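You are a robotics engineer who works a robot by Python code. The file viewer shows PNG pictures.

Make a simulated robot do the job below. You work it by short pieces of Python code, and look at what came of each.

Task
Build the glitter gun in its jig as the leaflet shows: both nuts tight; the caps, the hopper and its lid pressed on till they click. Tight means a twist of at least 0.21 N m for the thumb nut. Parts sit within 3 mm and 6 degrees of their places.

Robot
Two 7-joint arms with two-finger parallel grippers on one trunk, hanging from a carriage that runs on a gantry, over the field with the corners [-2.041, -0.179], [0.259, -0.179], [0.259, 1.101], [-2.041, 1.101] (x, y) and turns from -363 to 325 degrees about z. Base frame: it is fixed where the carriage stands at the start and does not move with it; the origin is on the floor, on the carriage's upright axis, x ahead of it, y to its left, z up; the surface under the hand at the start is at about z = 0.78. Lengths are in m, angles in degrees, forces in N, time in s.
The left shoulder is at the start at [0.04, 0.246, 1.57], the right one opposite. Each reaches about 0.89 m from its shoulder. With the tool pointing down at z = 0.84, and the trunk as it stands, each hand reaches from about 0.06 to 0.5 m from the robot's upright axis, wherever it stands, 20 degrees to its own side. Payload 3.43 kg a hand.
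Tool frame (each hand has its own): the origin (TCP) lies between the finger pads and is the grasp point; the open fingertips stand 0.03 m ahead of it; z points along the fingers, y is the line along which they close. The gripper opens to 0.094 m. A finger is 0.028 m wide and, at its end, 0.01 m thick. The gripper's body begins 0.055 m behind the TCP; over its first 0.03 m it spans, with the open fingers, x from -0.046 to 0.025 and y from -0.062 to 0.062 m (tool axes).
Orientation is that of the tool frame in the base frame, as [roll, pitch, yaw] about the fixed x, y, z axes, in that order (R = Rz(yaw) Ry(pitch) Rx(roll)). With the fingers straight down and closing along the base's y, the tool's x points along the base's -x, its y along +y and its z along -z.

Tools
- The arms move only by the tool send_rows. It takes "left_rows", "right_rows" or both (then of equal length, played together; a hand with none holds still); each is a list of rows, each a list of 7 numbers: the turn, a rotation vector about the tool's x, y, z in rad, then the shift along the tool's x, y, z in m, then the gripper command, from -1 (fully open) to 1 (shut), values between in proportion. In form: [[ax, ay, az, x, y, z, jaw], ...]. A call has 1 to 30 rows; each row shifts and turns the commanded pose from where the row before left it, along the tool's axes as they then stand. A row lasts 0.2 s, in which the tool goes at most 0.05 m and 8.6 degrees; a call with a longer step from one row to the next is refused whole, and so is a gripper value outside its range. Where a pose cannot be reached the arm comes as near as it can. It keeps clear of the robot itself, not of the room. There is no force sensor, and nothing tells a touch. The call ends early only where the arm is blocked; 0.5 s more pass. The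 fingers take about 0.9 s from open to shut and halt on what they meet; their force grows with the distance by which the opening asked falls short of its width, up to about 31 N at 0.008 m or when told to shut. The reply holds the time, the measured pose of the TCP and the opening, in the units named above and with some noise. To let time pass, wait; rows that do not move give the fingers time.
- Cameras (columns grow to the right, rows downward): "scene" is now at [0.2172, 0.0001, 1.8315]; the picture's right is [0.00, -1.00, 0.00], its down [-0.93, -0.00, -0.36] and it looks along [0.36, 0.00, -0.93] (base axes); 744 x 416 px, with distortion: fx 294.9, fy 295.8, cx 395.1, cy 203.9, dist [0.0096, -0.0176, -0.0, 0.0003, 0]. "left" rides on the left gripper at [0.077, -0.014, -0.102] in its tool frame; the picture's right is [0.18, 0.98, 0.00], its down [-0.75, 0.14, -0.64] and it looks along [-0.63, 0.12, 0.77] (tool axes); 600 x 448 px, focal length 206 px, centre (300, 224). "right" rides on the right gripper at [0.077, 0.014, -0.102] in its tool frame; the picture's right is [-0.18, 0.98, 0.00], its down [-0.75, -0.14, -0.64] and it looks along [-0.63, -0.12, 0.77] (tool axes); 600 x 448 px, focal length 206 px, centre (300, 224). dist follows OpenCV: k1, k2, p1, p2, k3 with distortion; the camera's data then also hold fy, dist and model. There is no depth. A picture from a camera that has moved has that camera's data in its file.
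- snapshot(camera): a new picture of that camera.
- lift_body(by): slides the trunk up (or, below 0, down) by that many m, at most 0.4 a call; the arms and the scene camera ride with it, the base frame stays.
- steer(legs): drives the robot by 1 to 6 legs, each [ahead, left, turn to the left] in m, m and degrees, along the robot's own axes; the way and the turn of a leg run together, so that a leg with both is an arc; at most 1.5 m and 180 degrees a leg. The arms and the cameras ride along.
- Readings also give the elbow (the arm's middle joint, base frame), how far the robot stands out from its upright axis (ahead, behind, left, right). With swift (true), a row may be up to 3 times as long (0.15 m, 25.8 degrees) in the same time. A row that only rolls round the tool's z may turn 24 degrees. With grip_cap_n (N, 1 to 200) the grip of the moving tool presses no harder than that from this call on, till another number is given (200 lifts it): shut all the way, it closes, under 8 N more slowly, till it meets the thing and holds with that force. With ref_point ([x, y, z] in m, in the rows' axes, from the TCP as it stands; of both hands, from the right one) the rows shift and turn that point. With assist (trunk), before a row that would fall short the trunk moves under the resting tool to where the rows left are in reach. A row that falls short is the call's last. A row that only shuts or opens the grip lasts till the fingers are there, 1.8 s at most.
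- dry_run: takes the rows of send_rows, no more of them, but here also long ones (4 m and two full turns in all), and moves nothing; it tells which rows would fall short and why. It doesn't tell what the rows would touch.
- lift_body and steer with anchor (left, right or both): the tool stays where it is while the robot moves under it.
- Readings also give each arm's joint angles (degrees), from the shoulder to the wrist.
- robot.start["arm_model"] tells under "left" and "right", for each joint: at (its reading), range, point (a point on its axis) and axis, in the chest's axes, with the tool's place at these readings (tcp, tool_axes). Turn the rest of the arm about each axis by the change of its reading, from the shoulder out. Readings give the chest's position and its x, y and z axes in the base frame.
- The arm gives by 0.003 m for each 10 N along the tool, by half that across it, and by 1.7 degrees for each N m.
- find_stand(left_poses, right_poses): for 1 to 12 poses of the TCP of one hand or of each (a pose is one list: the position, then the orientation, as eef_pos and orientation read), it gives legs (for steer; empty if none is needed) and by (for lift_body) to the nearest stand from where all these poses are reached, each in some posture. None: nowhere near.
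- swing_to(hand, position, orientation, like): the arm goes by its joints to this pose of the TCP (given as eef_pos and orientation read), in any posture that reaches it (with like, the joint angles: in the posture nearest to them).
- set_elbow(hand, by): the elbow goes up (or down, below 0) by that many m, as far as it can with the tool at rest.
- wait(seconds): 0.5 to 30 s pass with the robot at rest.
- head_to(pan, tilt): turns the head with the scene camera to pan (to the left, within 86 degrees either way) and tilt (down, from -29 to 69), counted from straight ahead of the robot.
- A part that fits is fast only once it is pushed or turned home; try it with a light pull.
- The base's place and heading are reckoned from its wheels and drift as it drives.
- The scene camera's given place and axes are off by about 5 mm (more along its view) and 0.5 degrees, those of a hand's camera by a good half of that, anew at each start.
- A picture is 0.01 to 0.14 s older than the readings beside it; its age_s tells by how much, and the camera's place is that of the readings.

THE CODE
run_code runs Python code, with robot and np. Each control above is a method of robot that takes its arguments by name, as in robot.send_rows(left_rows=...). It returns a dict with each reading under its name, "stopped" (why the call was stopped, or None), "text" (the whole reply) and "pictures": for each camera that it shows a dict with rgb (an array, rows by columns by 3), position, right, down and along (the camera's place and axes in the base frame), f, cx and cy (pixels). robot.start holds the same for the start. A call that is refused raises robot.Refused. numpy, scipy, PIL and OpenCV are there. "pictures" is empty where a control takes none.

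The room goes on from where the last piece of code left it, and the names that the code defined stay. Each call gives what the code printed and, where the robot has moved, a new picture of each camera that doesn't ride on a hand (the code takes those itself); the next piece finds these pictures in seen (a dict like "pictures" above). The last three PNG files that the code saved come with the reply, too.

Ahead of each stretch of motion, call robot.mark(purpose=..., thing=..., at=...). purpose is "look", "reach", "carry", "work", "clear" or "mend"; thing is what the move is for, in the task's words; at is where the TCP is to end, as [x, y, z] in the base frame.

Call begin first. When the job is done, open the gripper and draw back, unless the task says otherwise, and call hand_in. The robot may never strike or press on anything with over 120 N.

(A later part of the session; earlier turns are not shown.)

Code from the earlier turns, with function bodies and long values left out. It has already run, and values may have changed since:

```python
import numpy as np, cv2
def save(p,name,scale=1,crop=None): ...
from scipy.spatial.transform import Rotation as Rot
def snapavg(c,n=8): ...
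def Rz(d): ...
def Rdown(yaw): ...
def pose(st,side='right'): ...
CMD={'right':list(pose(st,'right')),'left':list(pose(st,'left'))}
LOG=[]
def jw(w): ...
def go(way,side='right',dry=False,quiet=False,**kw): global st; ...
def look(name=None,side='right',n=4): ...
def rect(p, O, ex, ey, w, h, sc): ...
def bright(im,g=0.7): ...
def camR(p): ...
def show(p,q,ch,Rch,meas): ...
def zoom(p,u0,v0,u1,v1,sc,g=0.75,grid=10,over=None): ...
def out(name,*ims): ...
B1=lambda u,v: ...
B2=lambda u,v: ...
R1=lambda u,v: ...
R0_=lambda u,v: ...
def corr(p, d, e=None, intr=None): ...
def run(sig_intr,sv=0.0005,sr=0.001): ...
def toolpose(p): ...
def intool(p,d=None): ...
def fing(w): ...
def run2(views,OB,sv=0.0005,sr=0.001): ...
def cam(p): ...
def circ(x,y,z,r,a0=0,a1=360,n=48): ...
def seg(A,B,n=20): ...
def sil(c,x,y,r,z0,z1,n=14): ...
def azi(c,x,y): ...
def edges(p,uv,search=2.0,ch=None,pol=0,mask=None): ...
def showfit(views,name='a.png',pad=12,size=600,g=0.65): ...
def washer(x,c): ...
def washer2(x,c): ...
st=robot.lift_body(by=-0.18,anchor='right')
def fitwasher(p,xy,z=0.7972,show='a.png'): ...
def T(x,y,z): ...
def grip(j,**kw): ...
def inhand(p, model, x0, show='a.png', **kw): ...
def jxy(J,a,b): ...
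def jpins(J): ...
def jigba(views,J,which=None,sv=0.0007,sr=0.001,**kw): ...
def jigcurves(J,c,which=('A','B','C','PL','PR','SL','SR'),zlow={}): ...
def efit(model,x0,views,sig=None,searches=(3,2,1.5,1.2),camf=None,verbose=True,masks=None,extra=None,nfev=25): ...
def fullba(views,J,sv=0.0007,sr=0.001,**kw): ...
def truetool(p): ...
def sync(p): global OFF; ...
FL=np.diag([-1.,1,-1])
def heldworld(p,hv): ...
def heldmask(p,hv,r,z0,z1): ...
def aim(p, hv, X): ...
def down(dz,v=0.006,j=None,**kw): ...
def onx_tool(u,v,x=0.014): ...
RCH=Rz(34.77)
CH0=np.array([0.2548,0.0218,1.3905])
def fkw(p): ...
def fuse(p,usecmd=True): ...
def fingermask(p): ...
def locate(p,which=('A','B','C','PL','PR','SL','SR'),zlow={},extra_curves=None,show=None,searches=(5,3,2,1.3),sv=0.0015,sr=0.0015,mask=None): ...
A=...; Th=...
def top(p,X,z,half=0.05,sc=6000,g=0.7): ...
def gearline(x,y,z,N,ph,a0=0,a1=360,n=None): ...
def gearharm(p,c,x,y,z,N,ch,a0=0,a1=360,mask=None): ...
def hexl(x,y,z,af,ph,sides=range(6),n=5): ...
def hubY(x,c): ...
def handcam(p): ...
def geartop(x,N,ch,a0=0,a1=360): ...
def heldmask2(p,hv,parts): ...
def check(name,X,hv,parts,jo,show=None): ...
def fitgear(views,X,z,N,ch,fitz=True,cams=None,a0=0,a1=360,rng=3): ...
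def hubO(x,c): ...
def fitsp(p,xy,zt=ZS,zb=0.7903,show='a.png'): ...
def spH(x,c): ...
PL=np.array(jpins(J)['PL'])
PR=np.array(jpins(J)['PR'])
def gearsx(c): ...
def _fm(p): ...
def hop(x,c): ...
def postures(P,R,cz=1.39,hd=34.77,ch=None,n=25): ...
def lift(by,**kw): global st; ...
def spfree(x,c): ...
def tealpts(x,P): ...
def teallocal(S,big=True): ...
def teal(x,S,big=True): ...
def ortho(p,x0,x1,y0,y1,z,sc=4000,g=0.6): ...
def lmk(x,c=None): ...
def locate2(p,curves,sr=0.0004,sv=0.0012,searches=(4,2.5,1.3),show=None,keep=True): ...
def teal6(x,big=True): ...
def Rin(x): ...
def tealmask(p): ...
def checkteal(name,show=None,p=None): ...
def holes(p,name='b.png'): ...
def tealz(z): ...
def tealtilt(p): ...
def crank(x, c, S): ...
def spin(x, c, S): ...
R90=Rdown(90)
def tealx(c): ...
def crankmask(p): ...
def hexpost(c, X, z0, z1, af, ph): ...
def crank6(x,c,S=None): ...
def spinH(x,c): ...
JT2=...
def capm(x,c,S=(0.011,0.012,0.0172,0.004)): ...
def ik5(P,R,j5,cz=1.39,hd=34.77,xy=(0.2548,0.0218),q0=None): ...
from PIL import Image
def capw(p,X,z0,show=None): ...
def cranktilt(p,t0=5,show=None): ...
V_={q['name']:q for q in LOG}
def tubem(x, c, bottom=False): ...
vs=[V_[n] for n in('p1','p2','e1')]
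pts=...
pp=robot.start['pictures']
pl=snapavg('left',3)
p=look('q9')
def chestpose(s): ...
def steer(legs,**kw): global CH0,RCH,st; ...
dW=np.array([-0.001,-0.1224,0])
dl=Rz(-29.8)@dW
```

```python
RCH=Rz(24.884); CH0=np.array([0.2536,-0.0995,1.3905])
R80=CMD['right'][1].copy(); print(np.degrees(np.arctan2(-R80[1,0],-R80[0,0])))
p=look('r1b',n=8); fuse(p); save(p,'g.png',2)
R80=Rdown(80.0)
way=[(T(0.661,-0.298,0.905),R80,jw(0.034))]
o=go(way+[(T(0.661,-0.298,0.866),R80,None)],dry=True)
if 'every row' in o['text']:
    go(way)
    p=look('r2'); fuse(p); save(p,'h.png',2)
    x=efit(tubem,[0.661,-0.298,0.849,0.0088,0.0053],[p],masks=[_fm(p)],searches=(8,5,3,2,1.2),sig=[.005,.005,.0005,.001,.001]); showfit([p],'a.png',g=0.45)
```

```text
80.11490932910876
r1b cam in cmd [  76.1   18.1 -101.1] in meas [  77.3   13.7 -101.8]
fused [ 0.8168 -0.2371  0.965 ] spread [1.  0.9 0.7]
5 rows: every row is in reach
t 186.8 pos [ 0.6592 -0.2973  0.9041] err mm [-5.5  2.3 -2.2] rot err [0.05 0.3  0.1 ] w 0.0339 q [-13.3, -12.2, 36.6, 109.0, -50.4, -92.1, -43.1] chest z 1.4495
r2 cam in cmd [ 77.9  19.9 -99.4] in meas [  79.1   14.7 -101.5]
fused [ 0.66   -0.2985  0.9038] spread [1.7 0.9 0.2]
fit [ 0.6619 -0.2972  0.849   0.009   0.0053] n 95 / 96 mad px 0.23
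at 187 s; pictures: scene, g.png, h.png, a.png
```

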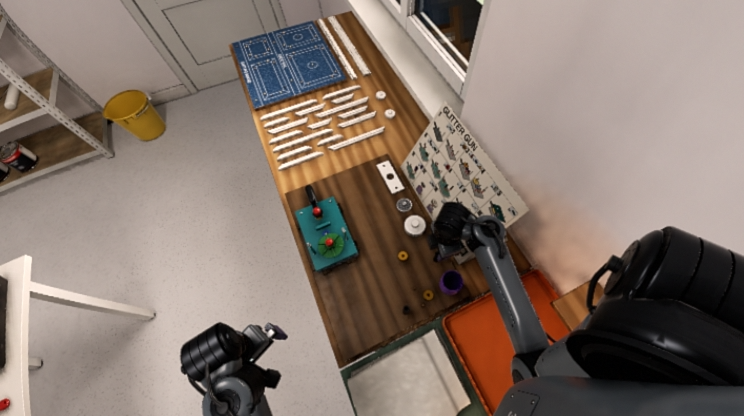

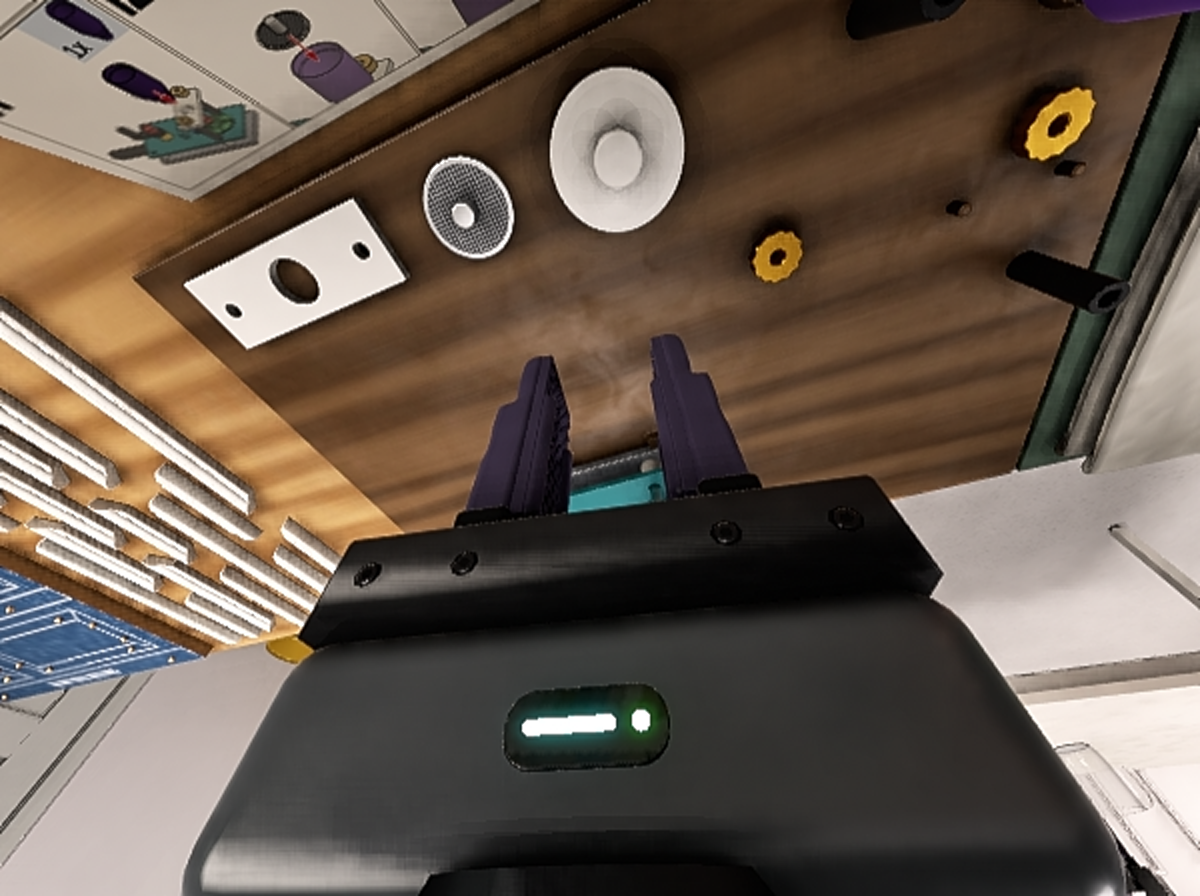

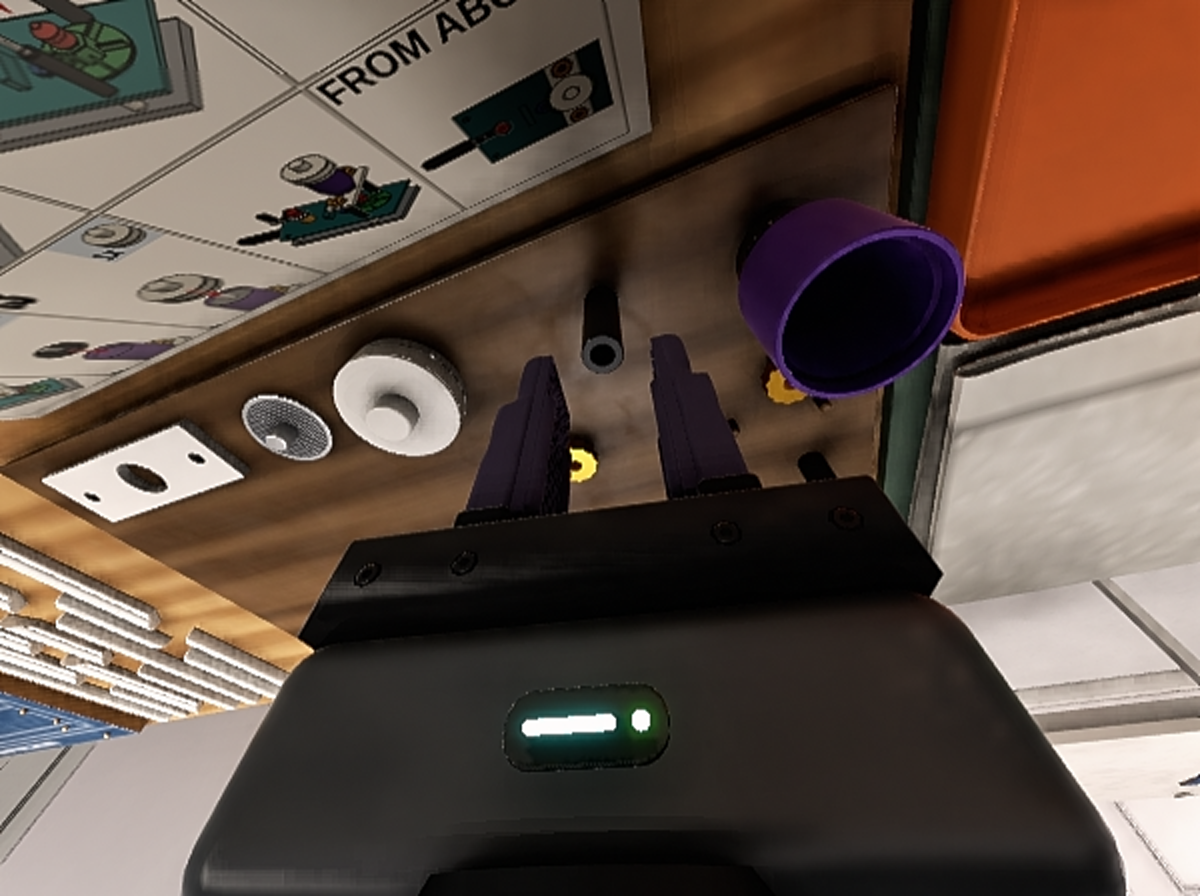

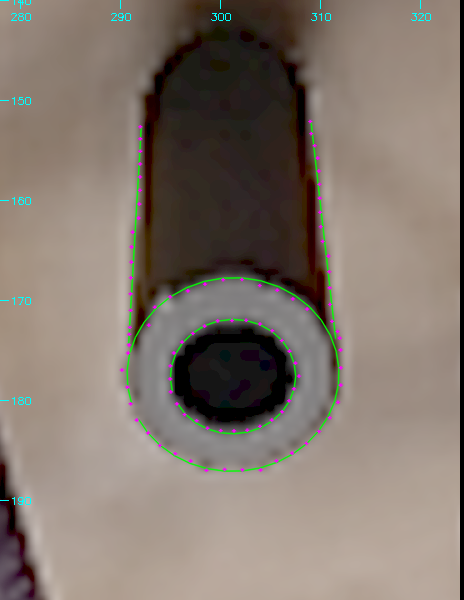

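```python
TU=x.copy()
go([(T(TU[0],TU[1],0.863),R80,None,0.021)])
p=look('r3'); fuse(p)
def tubeh(x,c,L=None,ro=0.0088,ri=0.0053):
    # x: top centre x,y,z ; tilt: bottom offset dx,dy ; length
    L=x[5] if L is None else L
    t=np.array(x[:3]); b=t+[x[3],x[4],-L]; a=azi(c,b[0],b[1])
    st_=sil(c,t[0],t[1],ro,t[2],t[2],1); sb=sil(c,b[0],b[1],ro,b[2],b[2],1)
    o=[circ(*t,ro,n=36),circ(*t,ri,n=28),circ(*b,ro,a-70,a+70,18)]
    o+=[seg(u[0]*.93+v[0]*.07,u[0]*.03+v[0]*.97,20) for u,v in zip(st_,sb)]
    return o
xh=inhand(p,tubeh,[0,0,-0.014,0,0,0.0587],masks=[_fm(p)],searches=(5,3,2,1.2),sig=[.003,.003,.002,.0002,.0002,.002],show=None); showfit([p],'a.png',g=0.45,size=800)
print('top world',heldworld(p,xh[:3]))
```

```text
t 187.7 pos [ 0.6615 -0.2963  0.8643] err mm [-5.2  1.9 -1.1] rot err [-0.05  0.31  0.1 ] w 0.0339 q [-16.2, -3.8, 28.4, 101.6, -46.6, -84.0, -37.0] chest z 1.4495
r3 cam in cmd [  75.8   19.2 -101.1] in meas [  76.9   14.4 -102. ]
fused [ 0.6624 -0.2967  0.8639] spread [1.4 0.7 0.6]
fit [-0.0021  0.0013 -0.0128 -0.     -0.0001  0.0594] n 111 / 122 mad px 0.18
top world [ 0.66066597 -0.29863426  0.8510626 ]
at 188 s; pictures: scene, a.png
```

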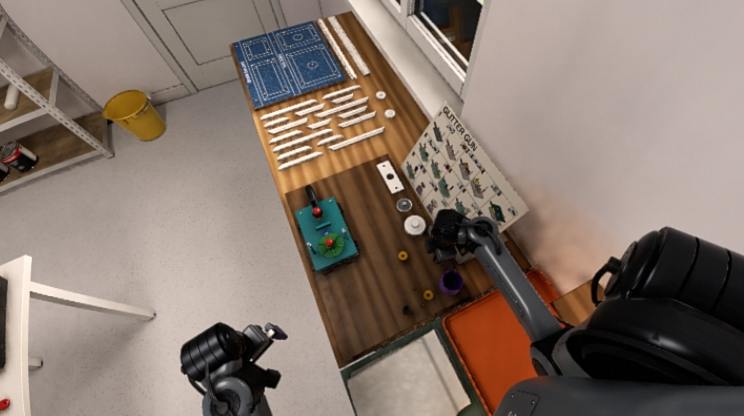

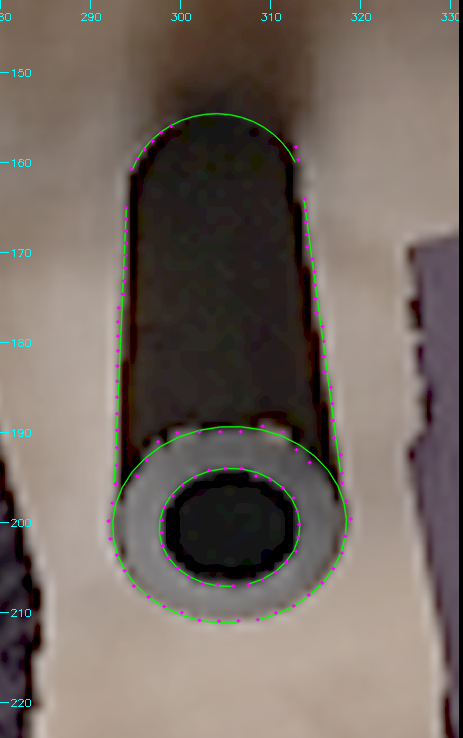

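```python
V_={q['name']:q for q in LOG}; vs=[V_['r2'],V_['r3']]
def tw(x,c): return tubeh([x[0],x[1],x[2],0,0,x[2]-0.7903],c,ro=x[3],ri=x[4])
x=efit(tw,[0.6615,-0.2975,0.849,0.009,0.0053],vs,masks=[_fm(q) for q in vs],searches=(3,2,1.2))
for q in vs: efit(tw,x,[q],masks=[_fm(q)],searches=(3,2,1.2),sig=[.003,.003,.003,.0003,.0003])
dv=R80@FL@np.array([-0.0005,0.0014,0])
go([(CMD['right'][0]+dv,None,1.0),(CMD['right'][0]+dv,None,1.0)])
p=look('r4'); fuse(p)
xh=inhand(p,lambda x,c:tubeh(x,c,ro=0.009),[0,0,-0.0145,0,0,0.059],masks=[_fm(p)],searches=(4,3,2,1.2),sig=[.003,.003,.0005,.001,.001,.0003],show=None); showfit([p],'a.png',g=0.45,size=800)
```

```text
fit [ 0.6612 -0.2977  0.8497  0.0089  0.0053] n 221 / 244 mad px 0.59
fit [ 0.6616 -0.2981  0.8509  0.0089  0.0053] n 112 / 122 mad px 0.23
fit [ 0.6608 -0.2982  0.8503  0.0089  0.0053] n 111 / 122 mad px 0.21
t 188.4 pos [ 0.6602 -0.2956  0.8645] err mm [-5.   2.8 -0.9] rot err [0.05 0.3  0.1 ] w 0.0169 q [-16.4, -3.9, 28.5, 101.8, -46.7, -83.9, -37.0] chest z 1.4495
r4 cam in cmd [  76.1   19.3 -101. ] in meas [  78.    14.5 -101.8]
fused [ 0.661  -0.2968  0.864 ] spread [1.4 0.9 0.7]
fit [-0.0008  0.0003 -0.0145 -0.0003 -0.0008  0.059 ] n 39 / 122 mad px 0.33
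at 188 s; pictures: scene, a.png
```

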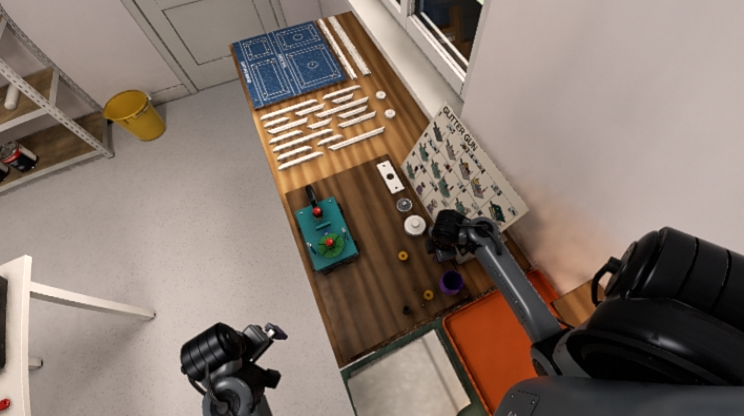

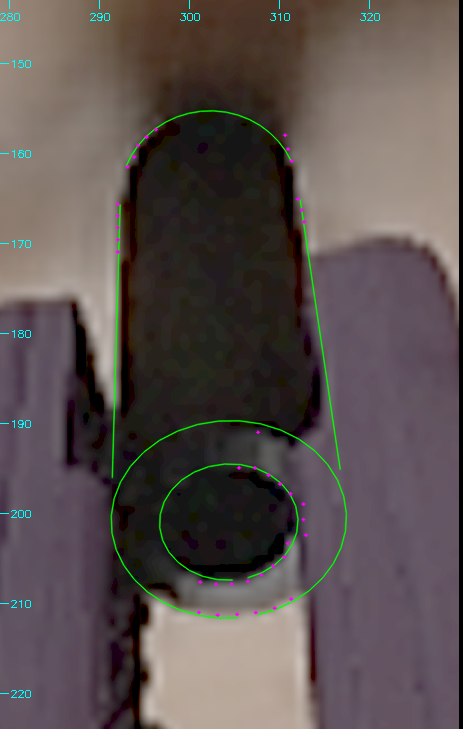

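```python
HT=np.array([-0.0011,-0.0004,-0.0735]); TUBEP=[(0.0092,0,0.060)]
print(PL,PR)
robot.mark(purpose='carry',thing='first black tube',at=[PR[0],PR[1],0.903])
P0=CMD['right'][0].copy(); OFF=np.array([-0.003,0.003,-0.001])
hov=Th(PR+[0,0,0.012],R80,HT)
way=[(P0+[0,0,0.026],None,None,0.013),(P0+[0.03,0.04,0.075],None,None),(hov+[-0.03,-0.04,0.008],R80,None),(hov+[0,0,0.005],R80,None),(hov,R80,None)]
o=go(way+[(hov-[0,0,0.1],R80,None)],dry=True)
if 'every row' in o['text']:
    go(way)
    JT3=dict(JT2,which=('PL','PR'))
    p=look('r5',n=6); p['mask']=heldmask2(p,HT,TUBEP); locate(p,**dict(JT3,sr=0.002),sv=0.004,searches=(8,5,3,2,1.3),show='a.png')
    print('held-target',(heldworld(p,HT)-PR)*1e3); save(p,'h.png',2)
```

```text
[0.83470557 0.04011323 0.91349812] [ 0.83491583 -0.06559352  0.91349812]
15 rows: every row is in reach
t 191.9 pos [ 0.8333 -0.0637  1.0004] err mm [-4.4  3.7  0.4] rot err [-0.05  0.31  0.1 ] w 0.0169 q [20.2, -2.6, -0.2, 82.1, -10.1, -102.8, -44.2] chest z 1.4498
r5 cam in cmd [  75.    18.7 -101.4] in meas [  78.1   14.3 -100.8]
locate [ 0.08 -0.11  0.09] [2.4  2.26 0.21] n 157 mad 0.2 tool [ 0.8356 -0.0623  0.9998] -cmd [-2.2  5.1 -0.2]
held-target [ 0.5323321   2.19673228 12.7745394 ]
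at 192 s; pictures: scene, a.png, h.png
```

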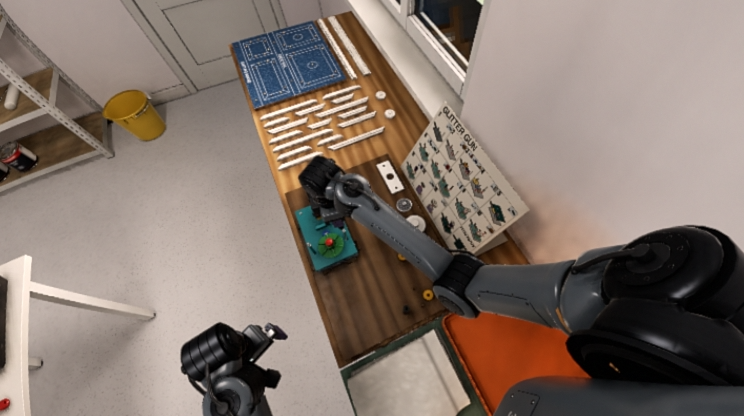

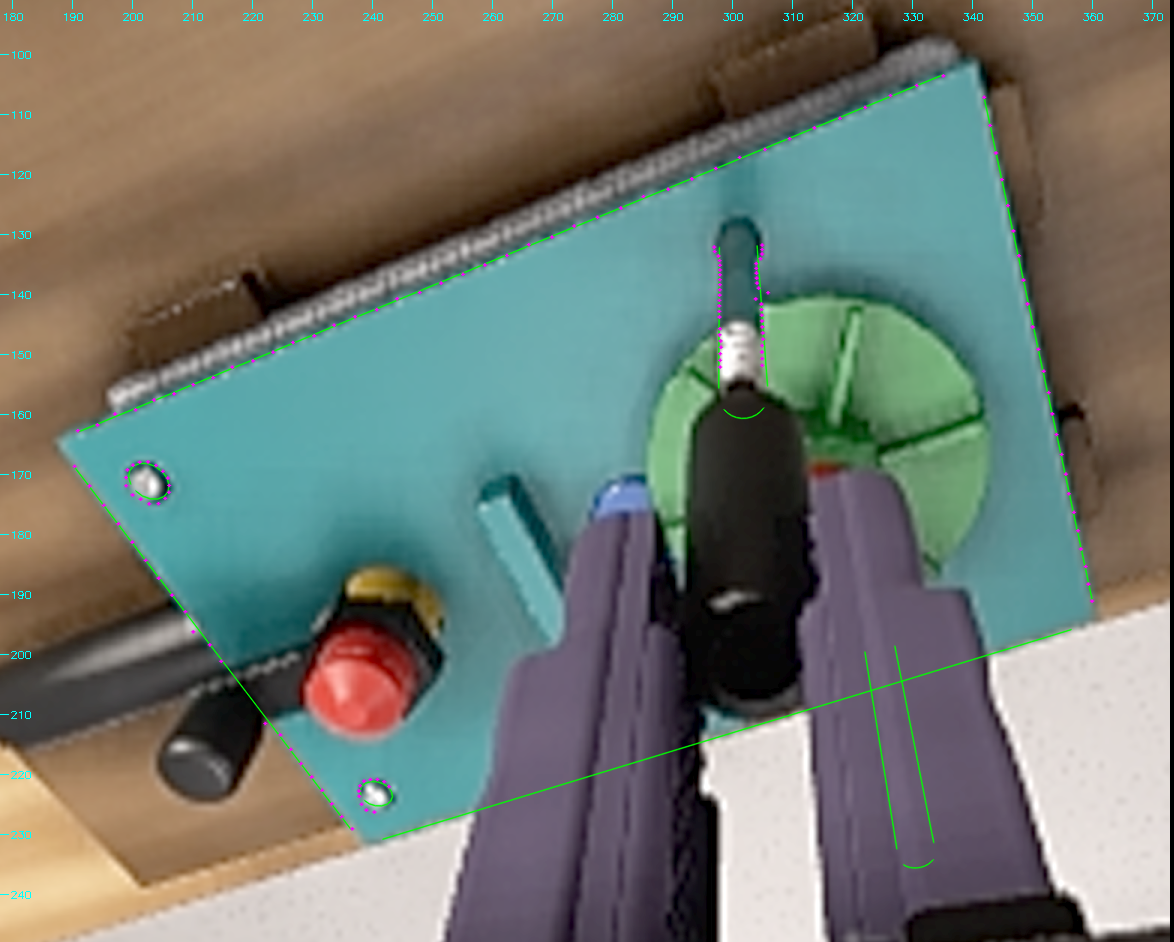

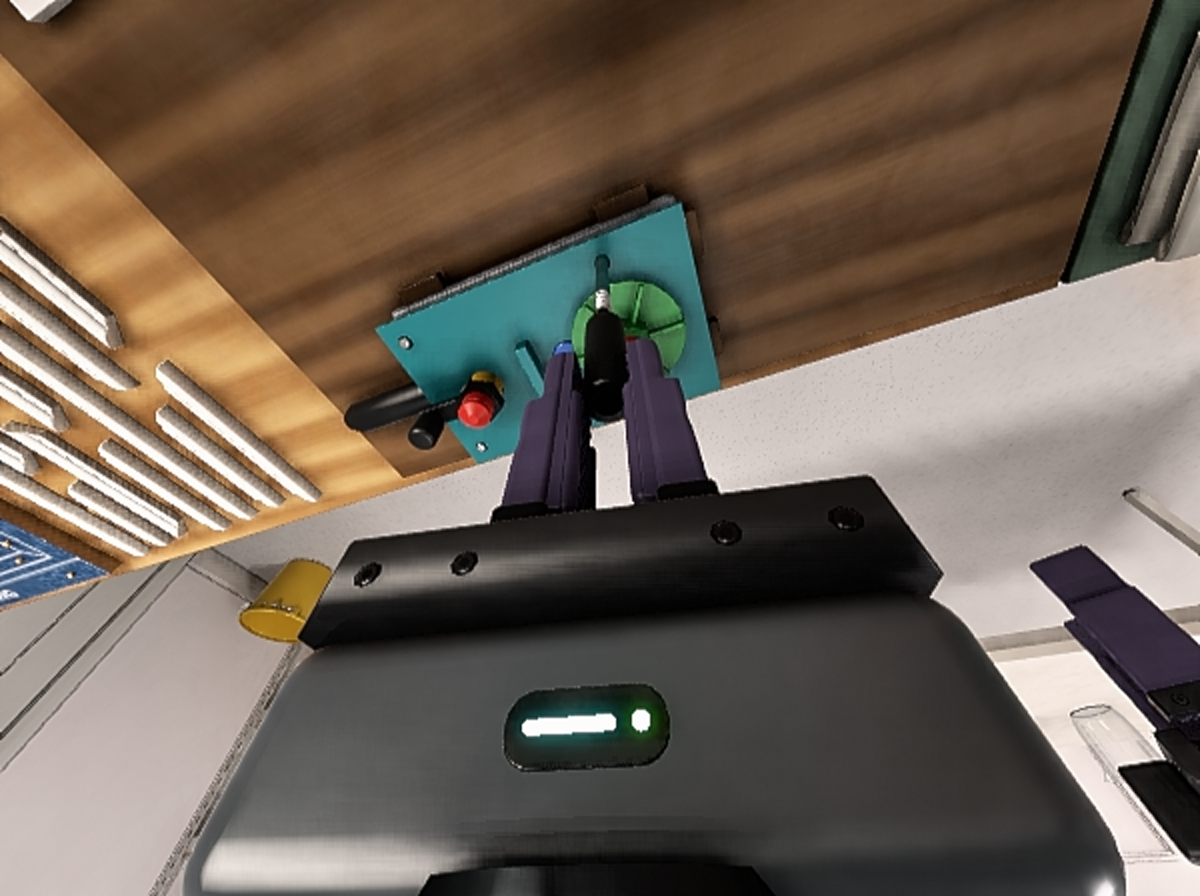

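```python
def tubefit(p,show='b.png'):
    xh=inhand(p,lambda x,c:tubeh(x,c,ro=0.0089),[HT[0],0,HT[2]+0.0595,0,0,0.0595],masks=[_fm(p)],searches=(3,2,1.2),sig=[.003,.003,.0003,.001,.001,.0002],show=None)
    if show: showfit([p],show,g=0.45,size=800)
    return np.array([xh[0]+xh[3],xh[1]+xh[4],xh[2]-xh[5]])
HT=tubefit(p); print(HT)
go([(aim(p,HT,PR+[0,0,0.003]),R80,None,0.006)])
JT3=dict(JT2,which=('PL','PR'),sr=0.001)
p,d=check('r6',PR,HT,TUBEP,JT3)
out('a.png',zoom(p,270,115,340,215,8,g=0.6))
```

```text
fit [-0.0009  0.0002 -0.0141 -0.0001 -0.0006  0.0595] n 44 / 122 mad px 0.3
[-0.0009787  -0.00039568 -0.07358156]
t 192.8 pos [ 0.8342 -0.0664  0.9921] err mm [-3.   3.4  1.8] rot err [-0.05  0.31  0.1 ] w 0.0169 q [19.7, -2.3, -0.1, 81.4, -10.2, -101.5, -44.2] chest z 1.4498
r6 cam in cmd [  74.6   18.4 -101.8] in meas [ 77.5  15.6 -99.8]
locate [ 0.   -0.07  0.1 ] [ 2.01  2.43 -0.21] n 144 mad 0.2 tool [ 0.835  -0.0643  0.9899] -cmd [-2.1  5.5 -0.4]
held-target mm [0.02 0.17 2.81]
at 193 s; pictures: scene, b.png, a.png
```

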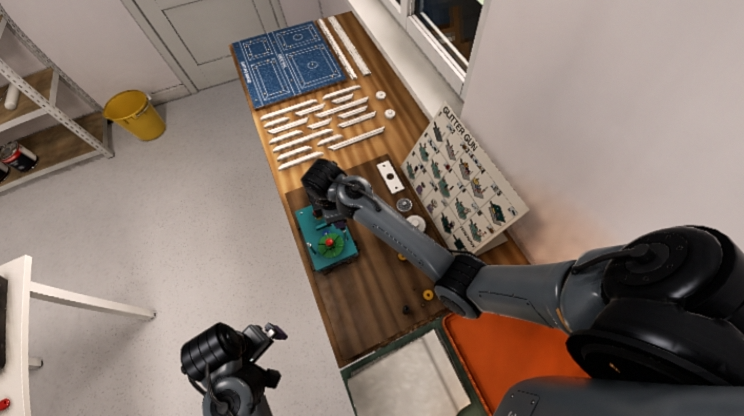

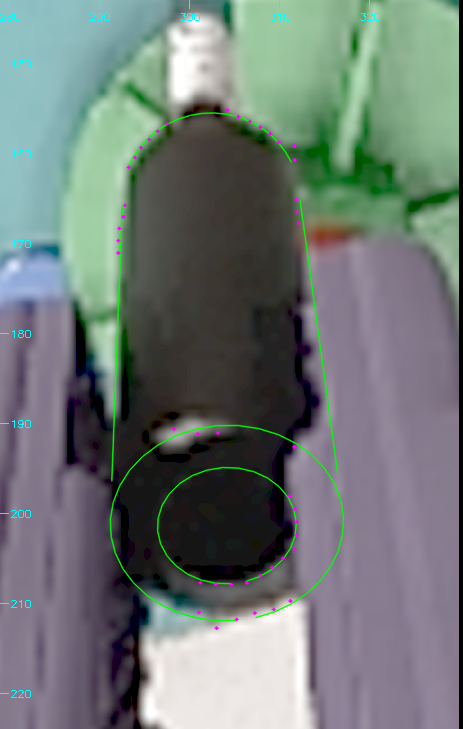

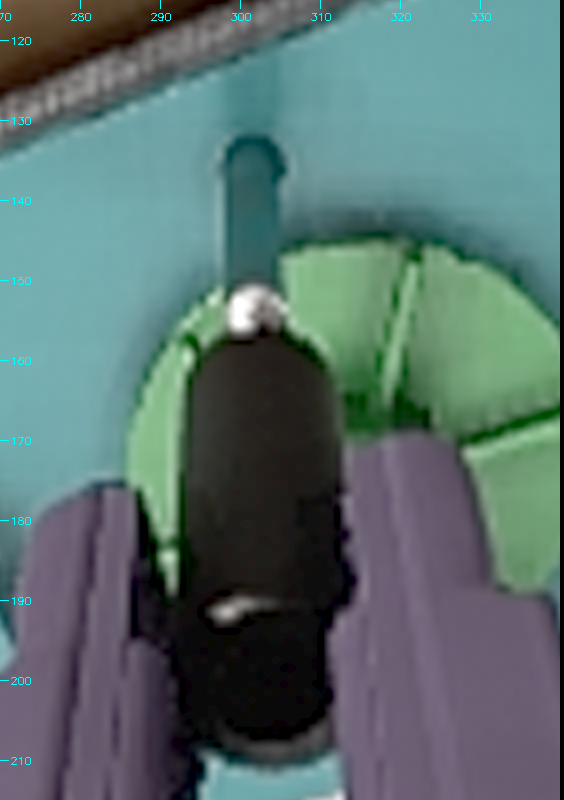

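```python
down(0.015,0.004)
p,d=check('r7',PR,HT,TUBEP,JT3); print(tubefit(p))
```

```text
t 193.9 pos [ 0.8337 -0.0668  0.9749] err mm [-3.5  3.  -0.4] rot err [-0.05  0.31  0.1 ] w 0.0169 q [19.6, -2.0, -0.3, 79.1, -10.2, -99.2, -44.1] chest z 1.4498
r7 cam in cmd [  75.5   17.9 -100.9] in meas [  78.    14.7 -101.1]
locate [ 0.01 -0.04  0.08] [2.36 2.5  0.51] n 137 mad 0.13 tool [ 0.8357 -0.0651  0.9748] -cmd [-1.5  4.6 -0.5]
held-target mm [  0.71  -0.56 -12.29]
fit [-0.0013  0.0003 -0.0141  0.0005 -0.0006  0.0595] n 47 / 122 mad px 0.25
[-0.00076681 -0.00028232 -0.07359245]
at 194 s; pictures: scene, b.png
```

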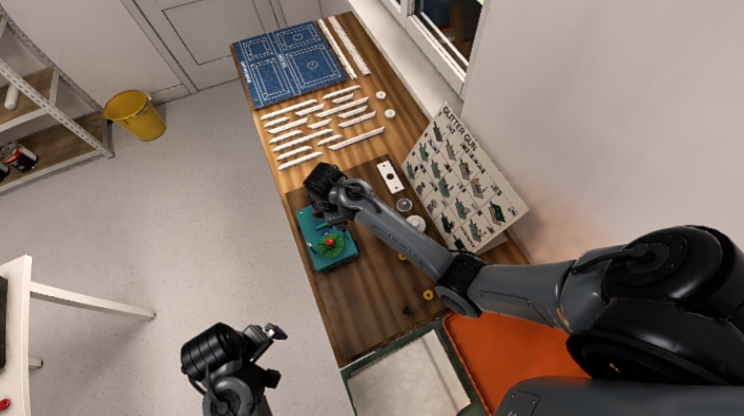

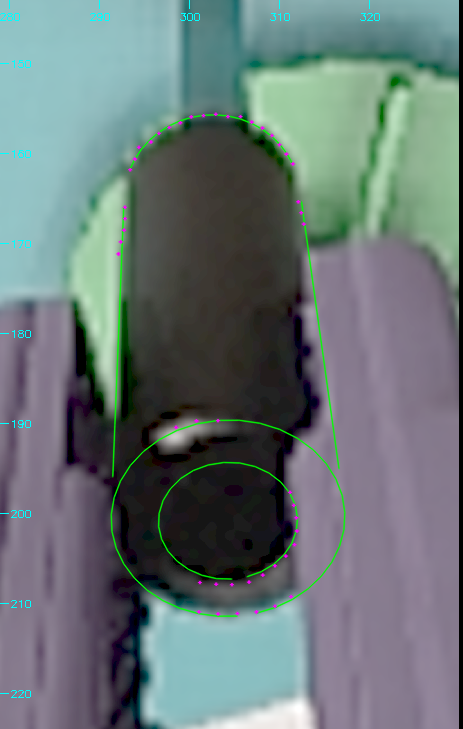

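```python
go([(aim(p,HT,[PR[0]+0.0002,PR[1]-0.0001,0.8296]),R80,None,0.014)])
p,d=check('r8',[PR[0],PR[1],0.8286],HT,TUBEP,JT3); print(tubefit(p)); save(p,'h.png',2)
```

```text
t 195.5 pos [ 0.8327 -0.0666  0.9052] err mm [-4.   2.7  1.5] rot err [0.03 0.2  0.1 ] w 0.0169 q [19.8, -0.5, -2.2, 67.8, -9.8, -87.7, -43.1] chest z 1.4498
r8 cam in cmd [  75.7   16.8 -102.6] in meas [  77.6   12.9 -101.1]
locate [-0.07  0.03  0.05] [1.12 2.95 1.04] n 103 mad 0.34 tool [ 0.8351 -0.0646  0.9054] -cmd [-1.5  4.7  1.7]
held-target mm [ 0.14 -0.04  3.25]
fit [-0.0014  0.0003 -0.0141  0.0004 -0.0006  0.0595] n 41 / 122 mad px 0.17
[-0.00094354 -0.00022523 -0.07358904]
at 195 s; pictures: scene, b.png, h.png
```

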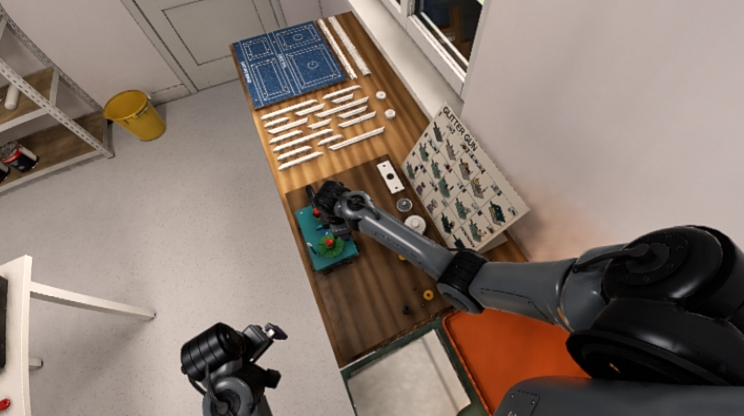

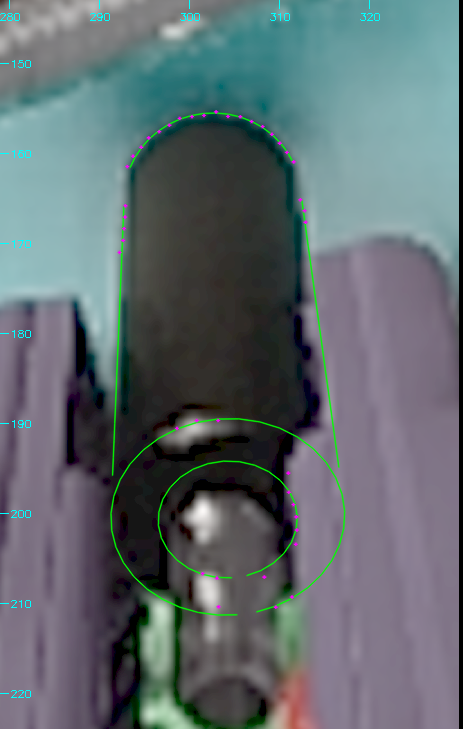

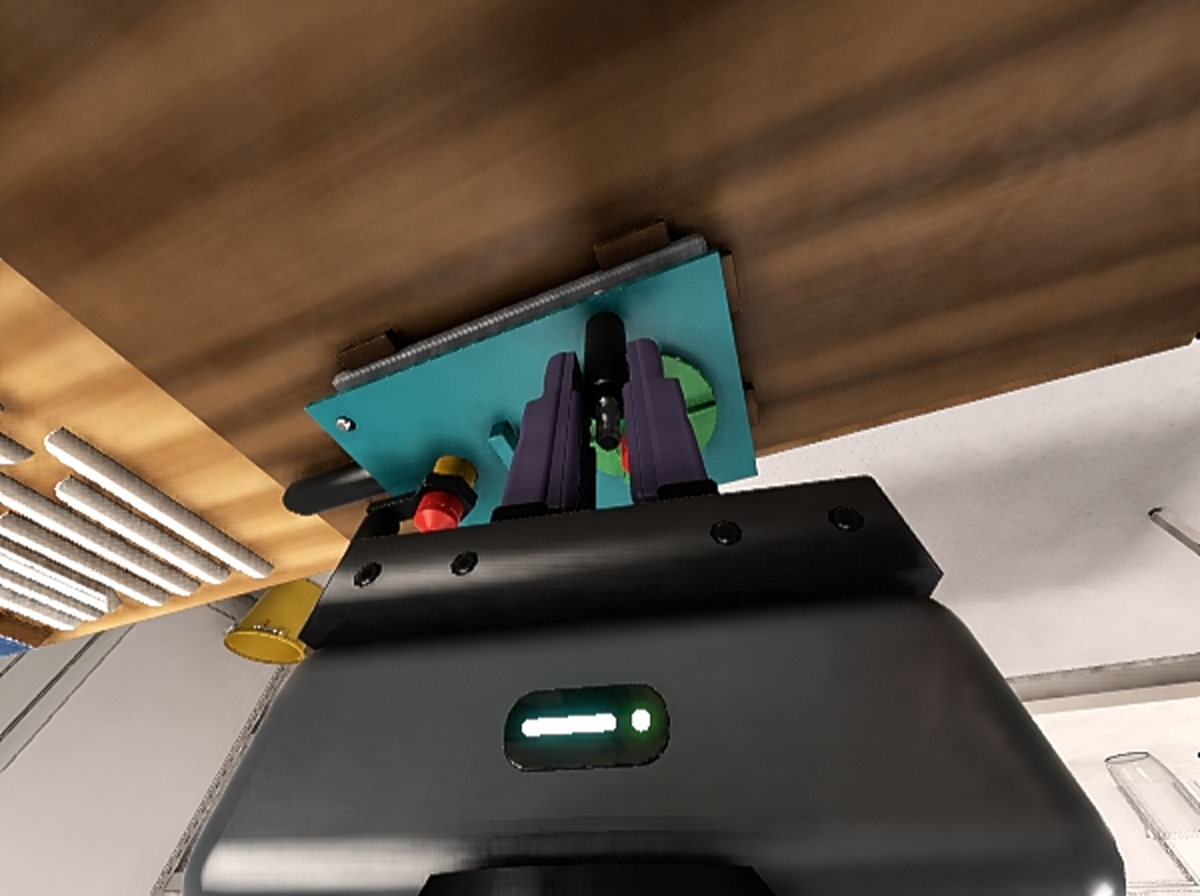

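```python
down(0.003,0.003)
robot.mark(purpose='clear',thing='first black tube',at=[PR[0],PR[1],0.955])
P0=CMD['right'][0].copy()
go([(P0,None,jw(0.034)),(P0,None,None),(P0+[0,0,0.054],None,None,0.027)])
p=look('r9'); p['mask']=np.zeros((448,600),bool); locate(p,**dict(JT3,zlow={'PL':0.831,'PR':0.892}))
x=efit(lambda x,c:tubeh([x[0],x[1],x[2],0,0,x[2]-0.8286],c,ro=0.0089),[PR[0],PR[1],0.888],[p],masks=[_fm(p)],sig=[.0006,.0006,.003]); showfit([p],'b.png',g=0.45,size=700)
robot.mark(purpose='reach',thing='second black tube',at=[0.5616,-0.1407,0.863])
OFF=np.array([-0.004,0.002,-0.001])
way=[(T(0.78,-0.085,0.955),R80,None),(T(0.5616,-0.1407,0.903),R80,None)]
o=go(way+[(T(0.5616,-0.1407,0.863),R80,None)],dry=True)
if 'every row' in o['text']:
    go(way)
    p=look('s1'); fuse(p); save(p,'h.png',2)
    TU=efit(lambda x,c:tubeh([x[0],x[1],0.8500,0,0,0.0597],c,ro=0.0089),[0.5616,-0.1407],[p],masks=[_fm(p)],searches=(8,5,3,2,1.2)); showfit([p],'a.png',g=0.45)
```

```text
t 196.3 pos [ 0.8326 -0.067   0.9028] err mm [-4.1  2.3  2.1] rot err [0.03 0.2  0.1 ] w 0.0169 q [19.8, -0.5, -2.4, 67.3, -9.7, -87.3, -43.0] chest z 1.4498
t 198.6 pos [ 0.8313 -0.068   0.9546] err mm [-5.4  1.3 -0.1] rot err [0.03 0.2  0.1 ] w 0.0337 q [18.9, -1.6, -0.8, 76.9, -10.8, -96.2, -43.2] chest z 1.4498
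r9 cam in cmd [  76.3   19.3 -103.7] in meas [  76.6   14.3 -103.8]
locate [0.01 0.08 0.06] [ 2.18  2.   -0.94] n 181 mad 0.33 tool [ 0.8334 -0.0658  0.9555] -cmd [-3.3  3.5  0.8]
fit [ 0.8349 -0.0657  0.8877] n 111 / 122 mad px 0.29
9 rows: every row is in reach
t 200.7 pos [ 0.5638 -0.1403  0.9048] err mm [-1.8  2.4  0.8] rot err [ 0.1  -0.02  0.  ] w 0.0337 q [-25.1, 7.1, -14.5, 115.1, -10.3, -89.1, -28.7] chest z 1.4498
s1 cam in cmd [  74.4   16.2 -101.9] in meas [  76.3   14.  -101.2]
fused [ 0.5638 -0.1406  0.9035] spread [0.1 1.  1.2]
fit [ 0.5621 -0.1403] n 121 / 122 mad px 0.18
at 201 s; pictures: scene, b.png, h.png, a.png
```

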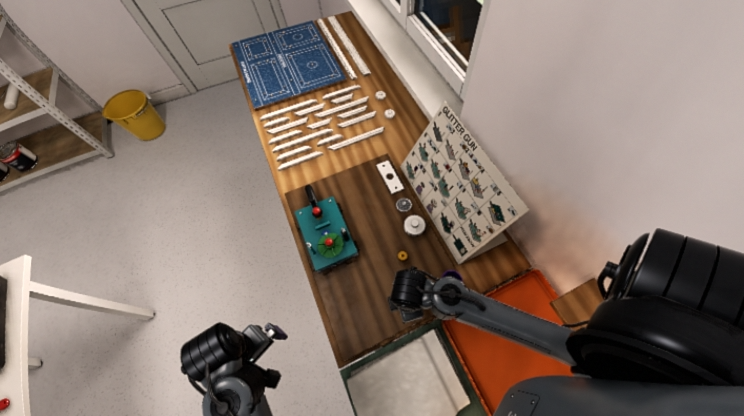

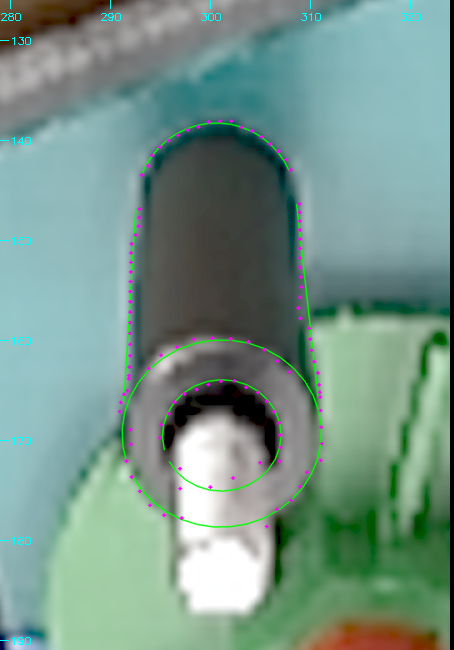

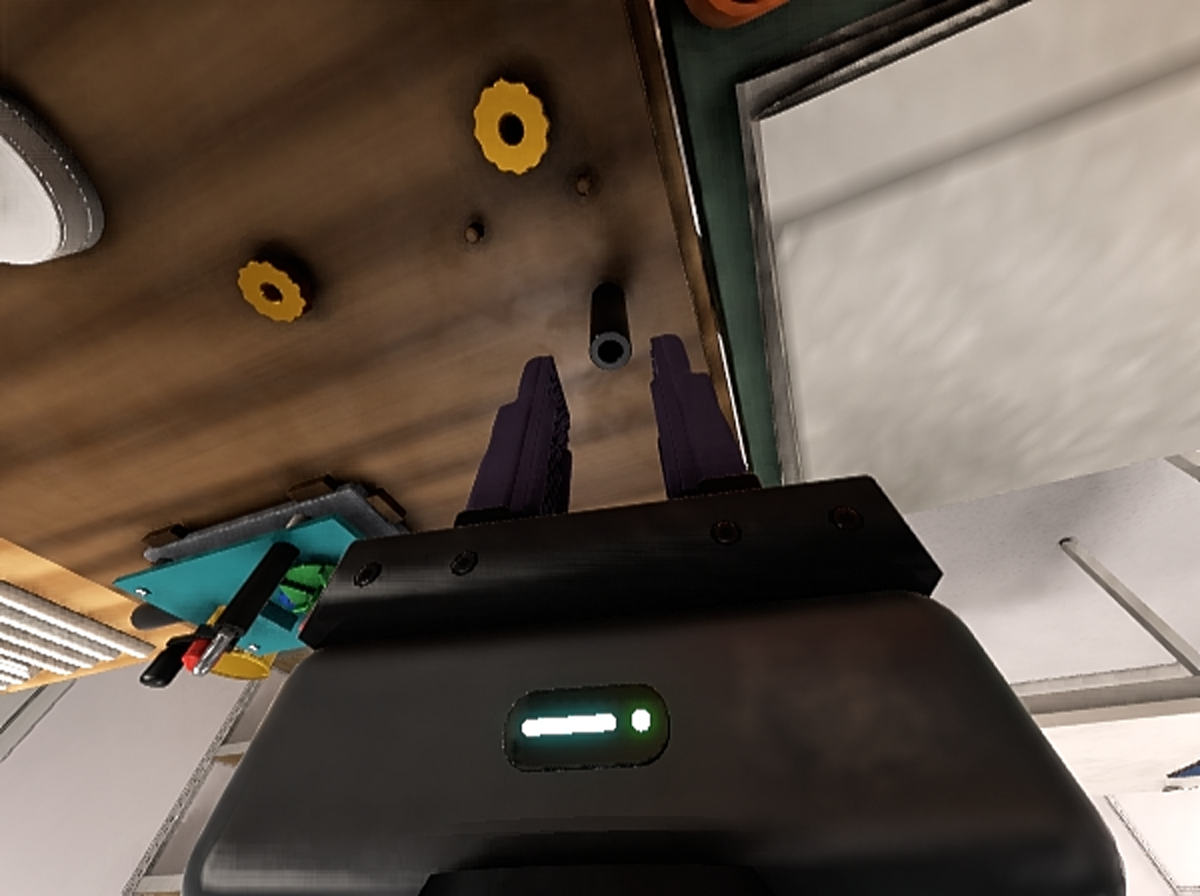

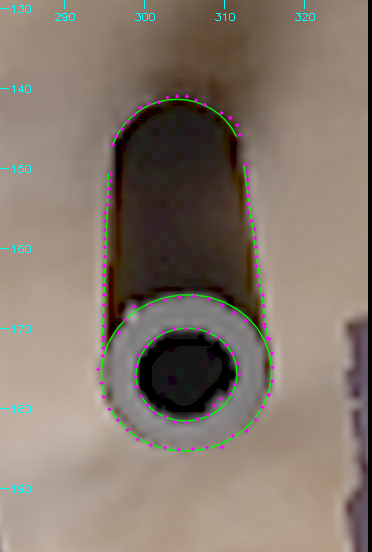

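```python
go([(T(TU[0],TU[1],0.8635),R80,None,0.021)])
p=look('s2'); fuse(p)
xh=inhand(p,lambda x,c:tubeh(x,c,ro=0.0089),[0,0,-0.014,0,0,0.0595],masks=[_fm(p)],searches=(5,3,2,1.2),sig=[.003,.003,.001,.0002,.0002,.0003],show=None)
dv=R80@FL@np.array([0,xh[1] if abs(xh[1])>0.0006 else 0,0])
if abs(xh[1])<0.003 and abs(xh[0])<0.003:
    go([(CMD['right'][0]+dv,None,1.0),(CMD['right'][0]+dv,None,1.0)] if dv.any() else [(CMD['right'][0],None,1.0)])
    p=look('s3'); fuse(p); HT=np.array([xh[0],0,xh[2]-0.0595]); HT=tubefit(p); print(HT)
```

```text
t 201.5 pos [ 0.5604 -0.1416  0.8648] err mm [-3.5  0.8  0.8] rot err [-0.16  0.23 -0.1 ] w 0.0337 q [-23.8, 8.6, -16.2, 108.1, -9.6, -83.0, -27.3] chest z 1.4498
s2 cam in cmd [  75.4   17.7 -101.1] in meas [  76.    14.3 -100. ]
fused [ 0.5609 -0.1411  0.8632] spread [0.7 0.8 1.1]
fit [ 0.0008 -0.0018 -0.0139 -0.0002 -0.0001  0.0596] n 113 / 122 mad px 0.23
t 202.4 pos [ 0.5612 -0.1413  0.8645] err mm [-4.5  1.4  0.5] rot err [-0.16  0.23 -0.1 ] w 0.0166 q [-23.8, 8.4, -16.0, 108.1, -9.8, -83.1, -27.5] chest z 1.4498
s3 cam in cmd [  76.    18.9 -102.8] in meas [  77.    14.4 -102. ]
fused [ 0.5618 -0.1412  0.8636] spread [1.2 0.9 1.4]
fit [ 0.0001  0.0003 -0.0138 -0.0003  0.0002  0.0595] n 37 / 122 mad px 0.33
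[-0.00020717  0.00053789 -0.07332273]
at 202 s; pictures: scene, b.png
```

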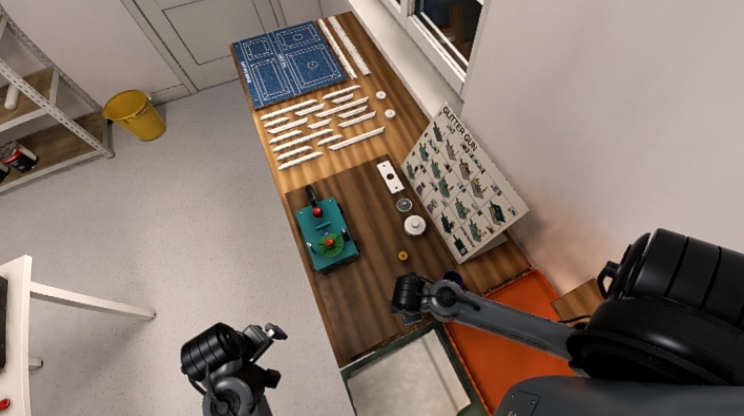

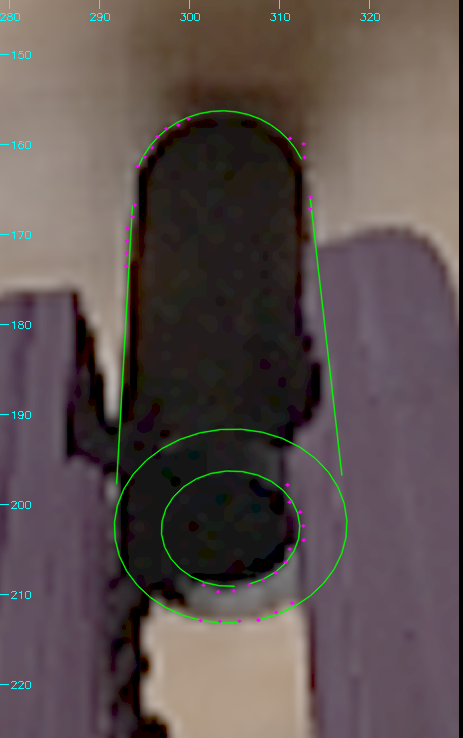

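```python
robot.mark(purpose='carry',thing='second black tube',at=[PL[0],PL[1],0.903])
P0=CMD['right'][0].copy(); OFF=np.array([-0.002,0.005,-0.0003])
hov=Th(PL+[0,0,0.008],R80,HT)
way=[(P0+[0,0,0.026],None,None,0.013),(P0+[0.04,0.025,0.07],None,None),(hov+[-0.045,-0.02,0.010],R80,None),(hov+[0,0,0.005],R80,None),(hov,R80,None)]
o=go(way+[(hov-[0,0,0.096],R80,None)],dry=True)
if 'every row' in o['text']:
    go(way)
    JT4=dict(JT3,zlow={'PL':0.831,'PR':0.890})
    p,d=check('s4',PL,HT,TUBEP,JT4,show='a.png')
    HT=tubefit(p); print(HT,(heldworld(p,HT)-PL)*1e3)
```

```text
16 rows: every row is in reach
t 205.5 pos [0.8322 0.0367 0.9967] err mm [-5.1  1.5  1.6] rot err [-0.06  0.21 -0.1 ] w 0.0162 q [29.7, -6.6, -8.9, 66.7, -9.6, -97.3, -34.7] chest z 1.4498
s4 cam in cmd [  76.    18.1 -102. ] in meas [  76.8   13.1 -100.2]
locate [-0.01 -0.05  0.11] [ 1.08  0.61 -0.52] n 240 mad 0.22 tool [0.8342 0.0374 0.9946] -cmd [-3.   2.2 -0.5]
held-target mm [-1.26 -2.86  7.81]
fit [-0.0002 -0.0001 -0.0138  0.0002  0.0002  0.0595] n 46 / 122 mad px 0.15
[ 0.00007348  0.00001225 -0.07332222] [-0.69666083 -2.67826413  7.80482729]
at 205 s; pictures: scene, a.png, b.png
```

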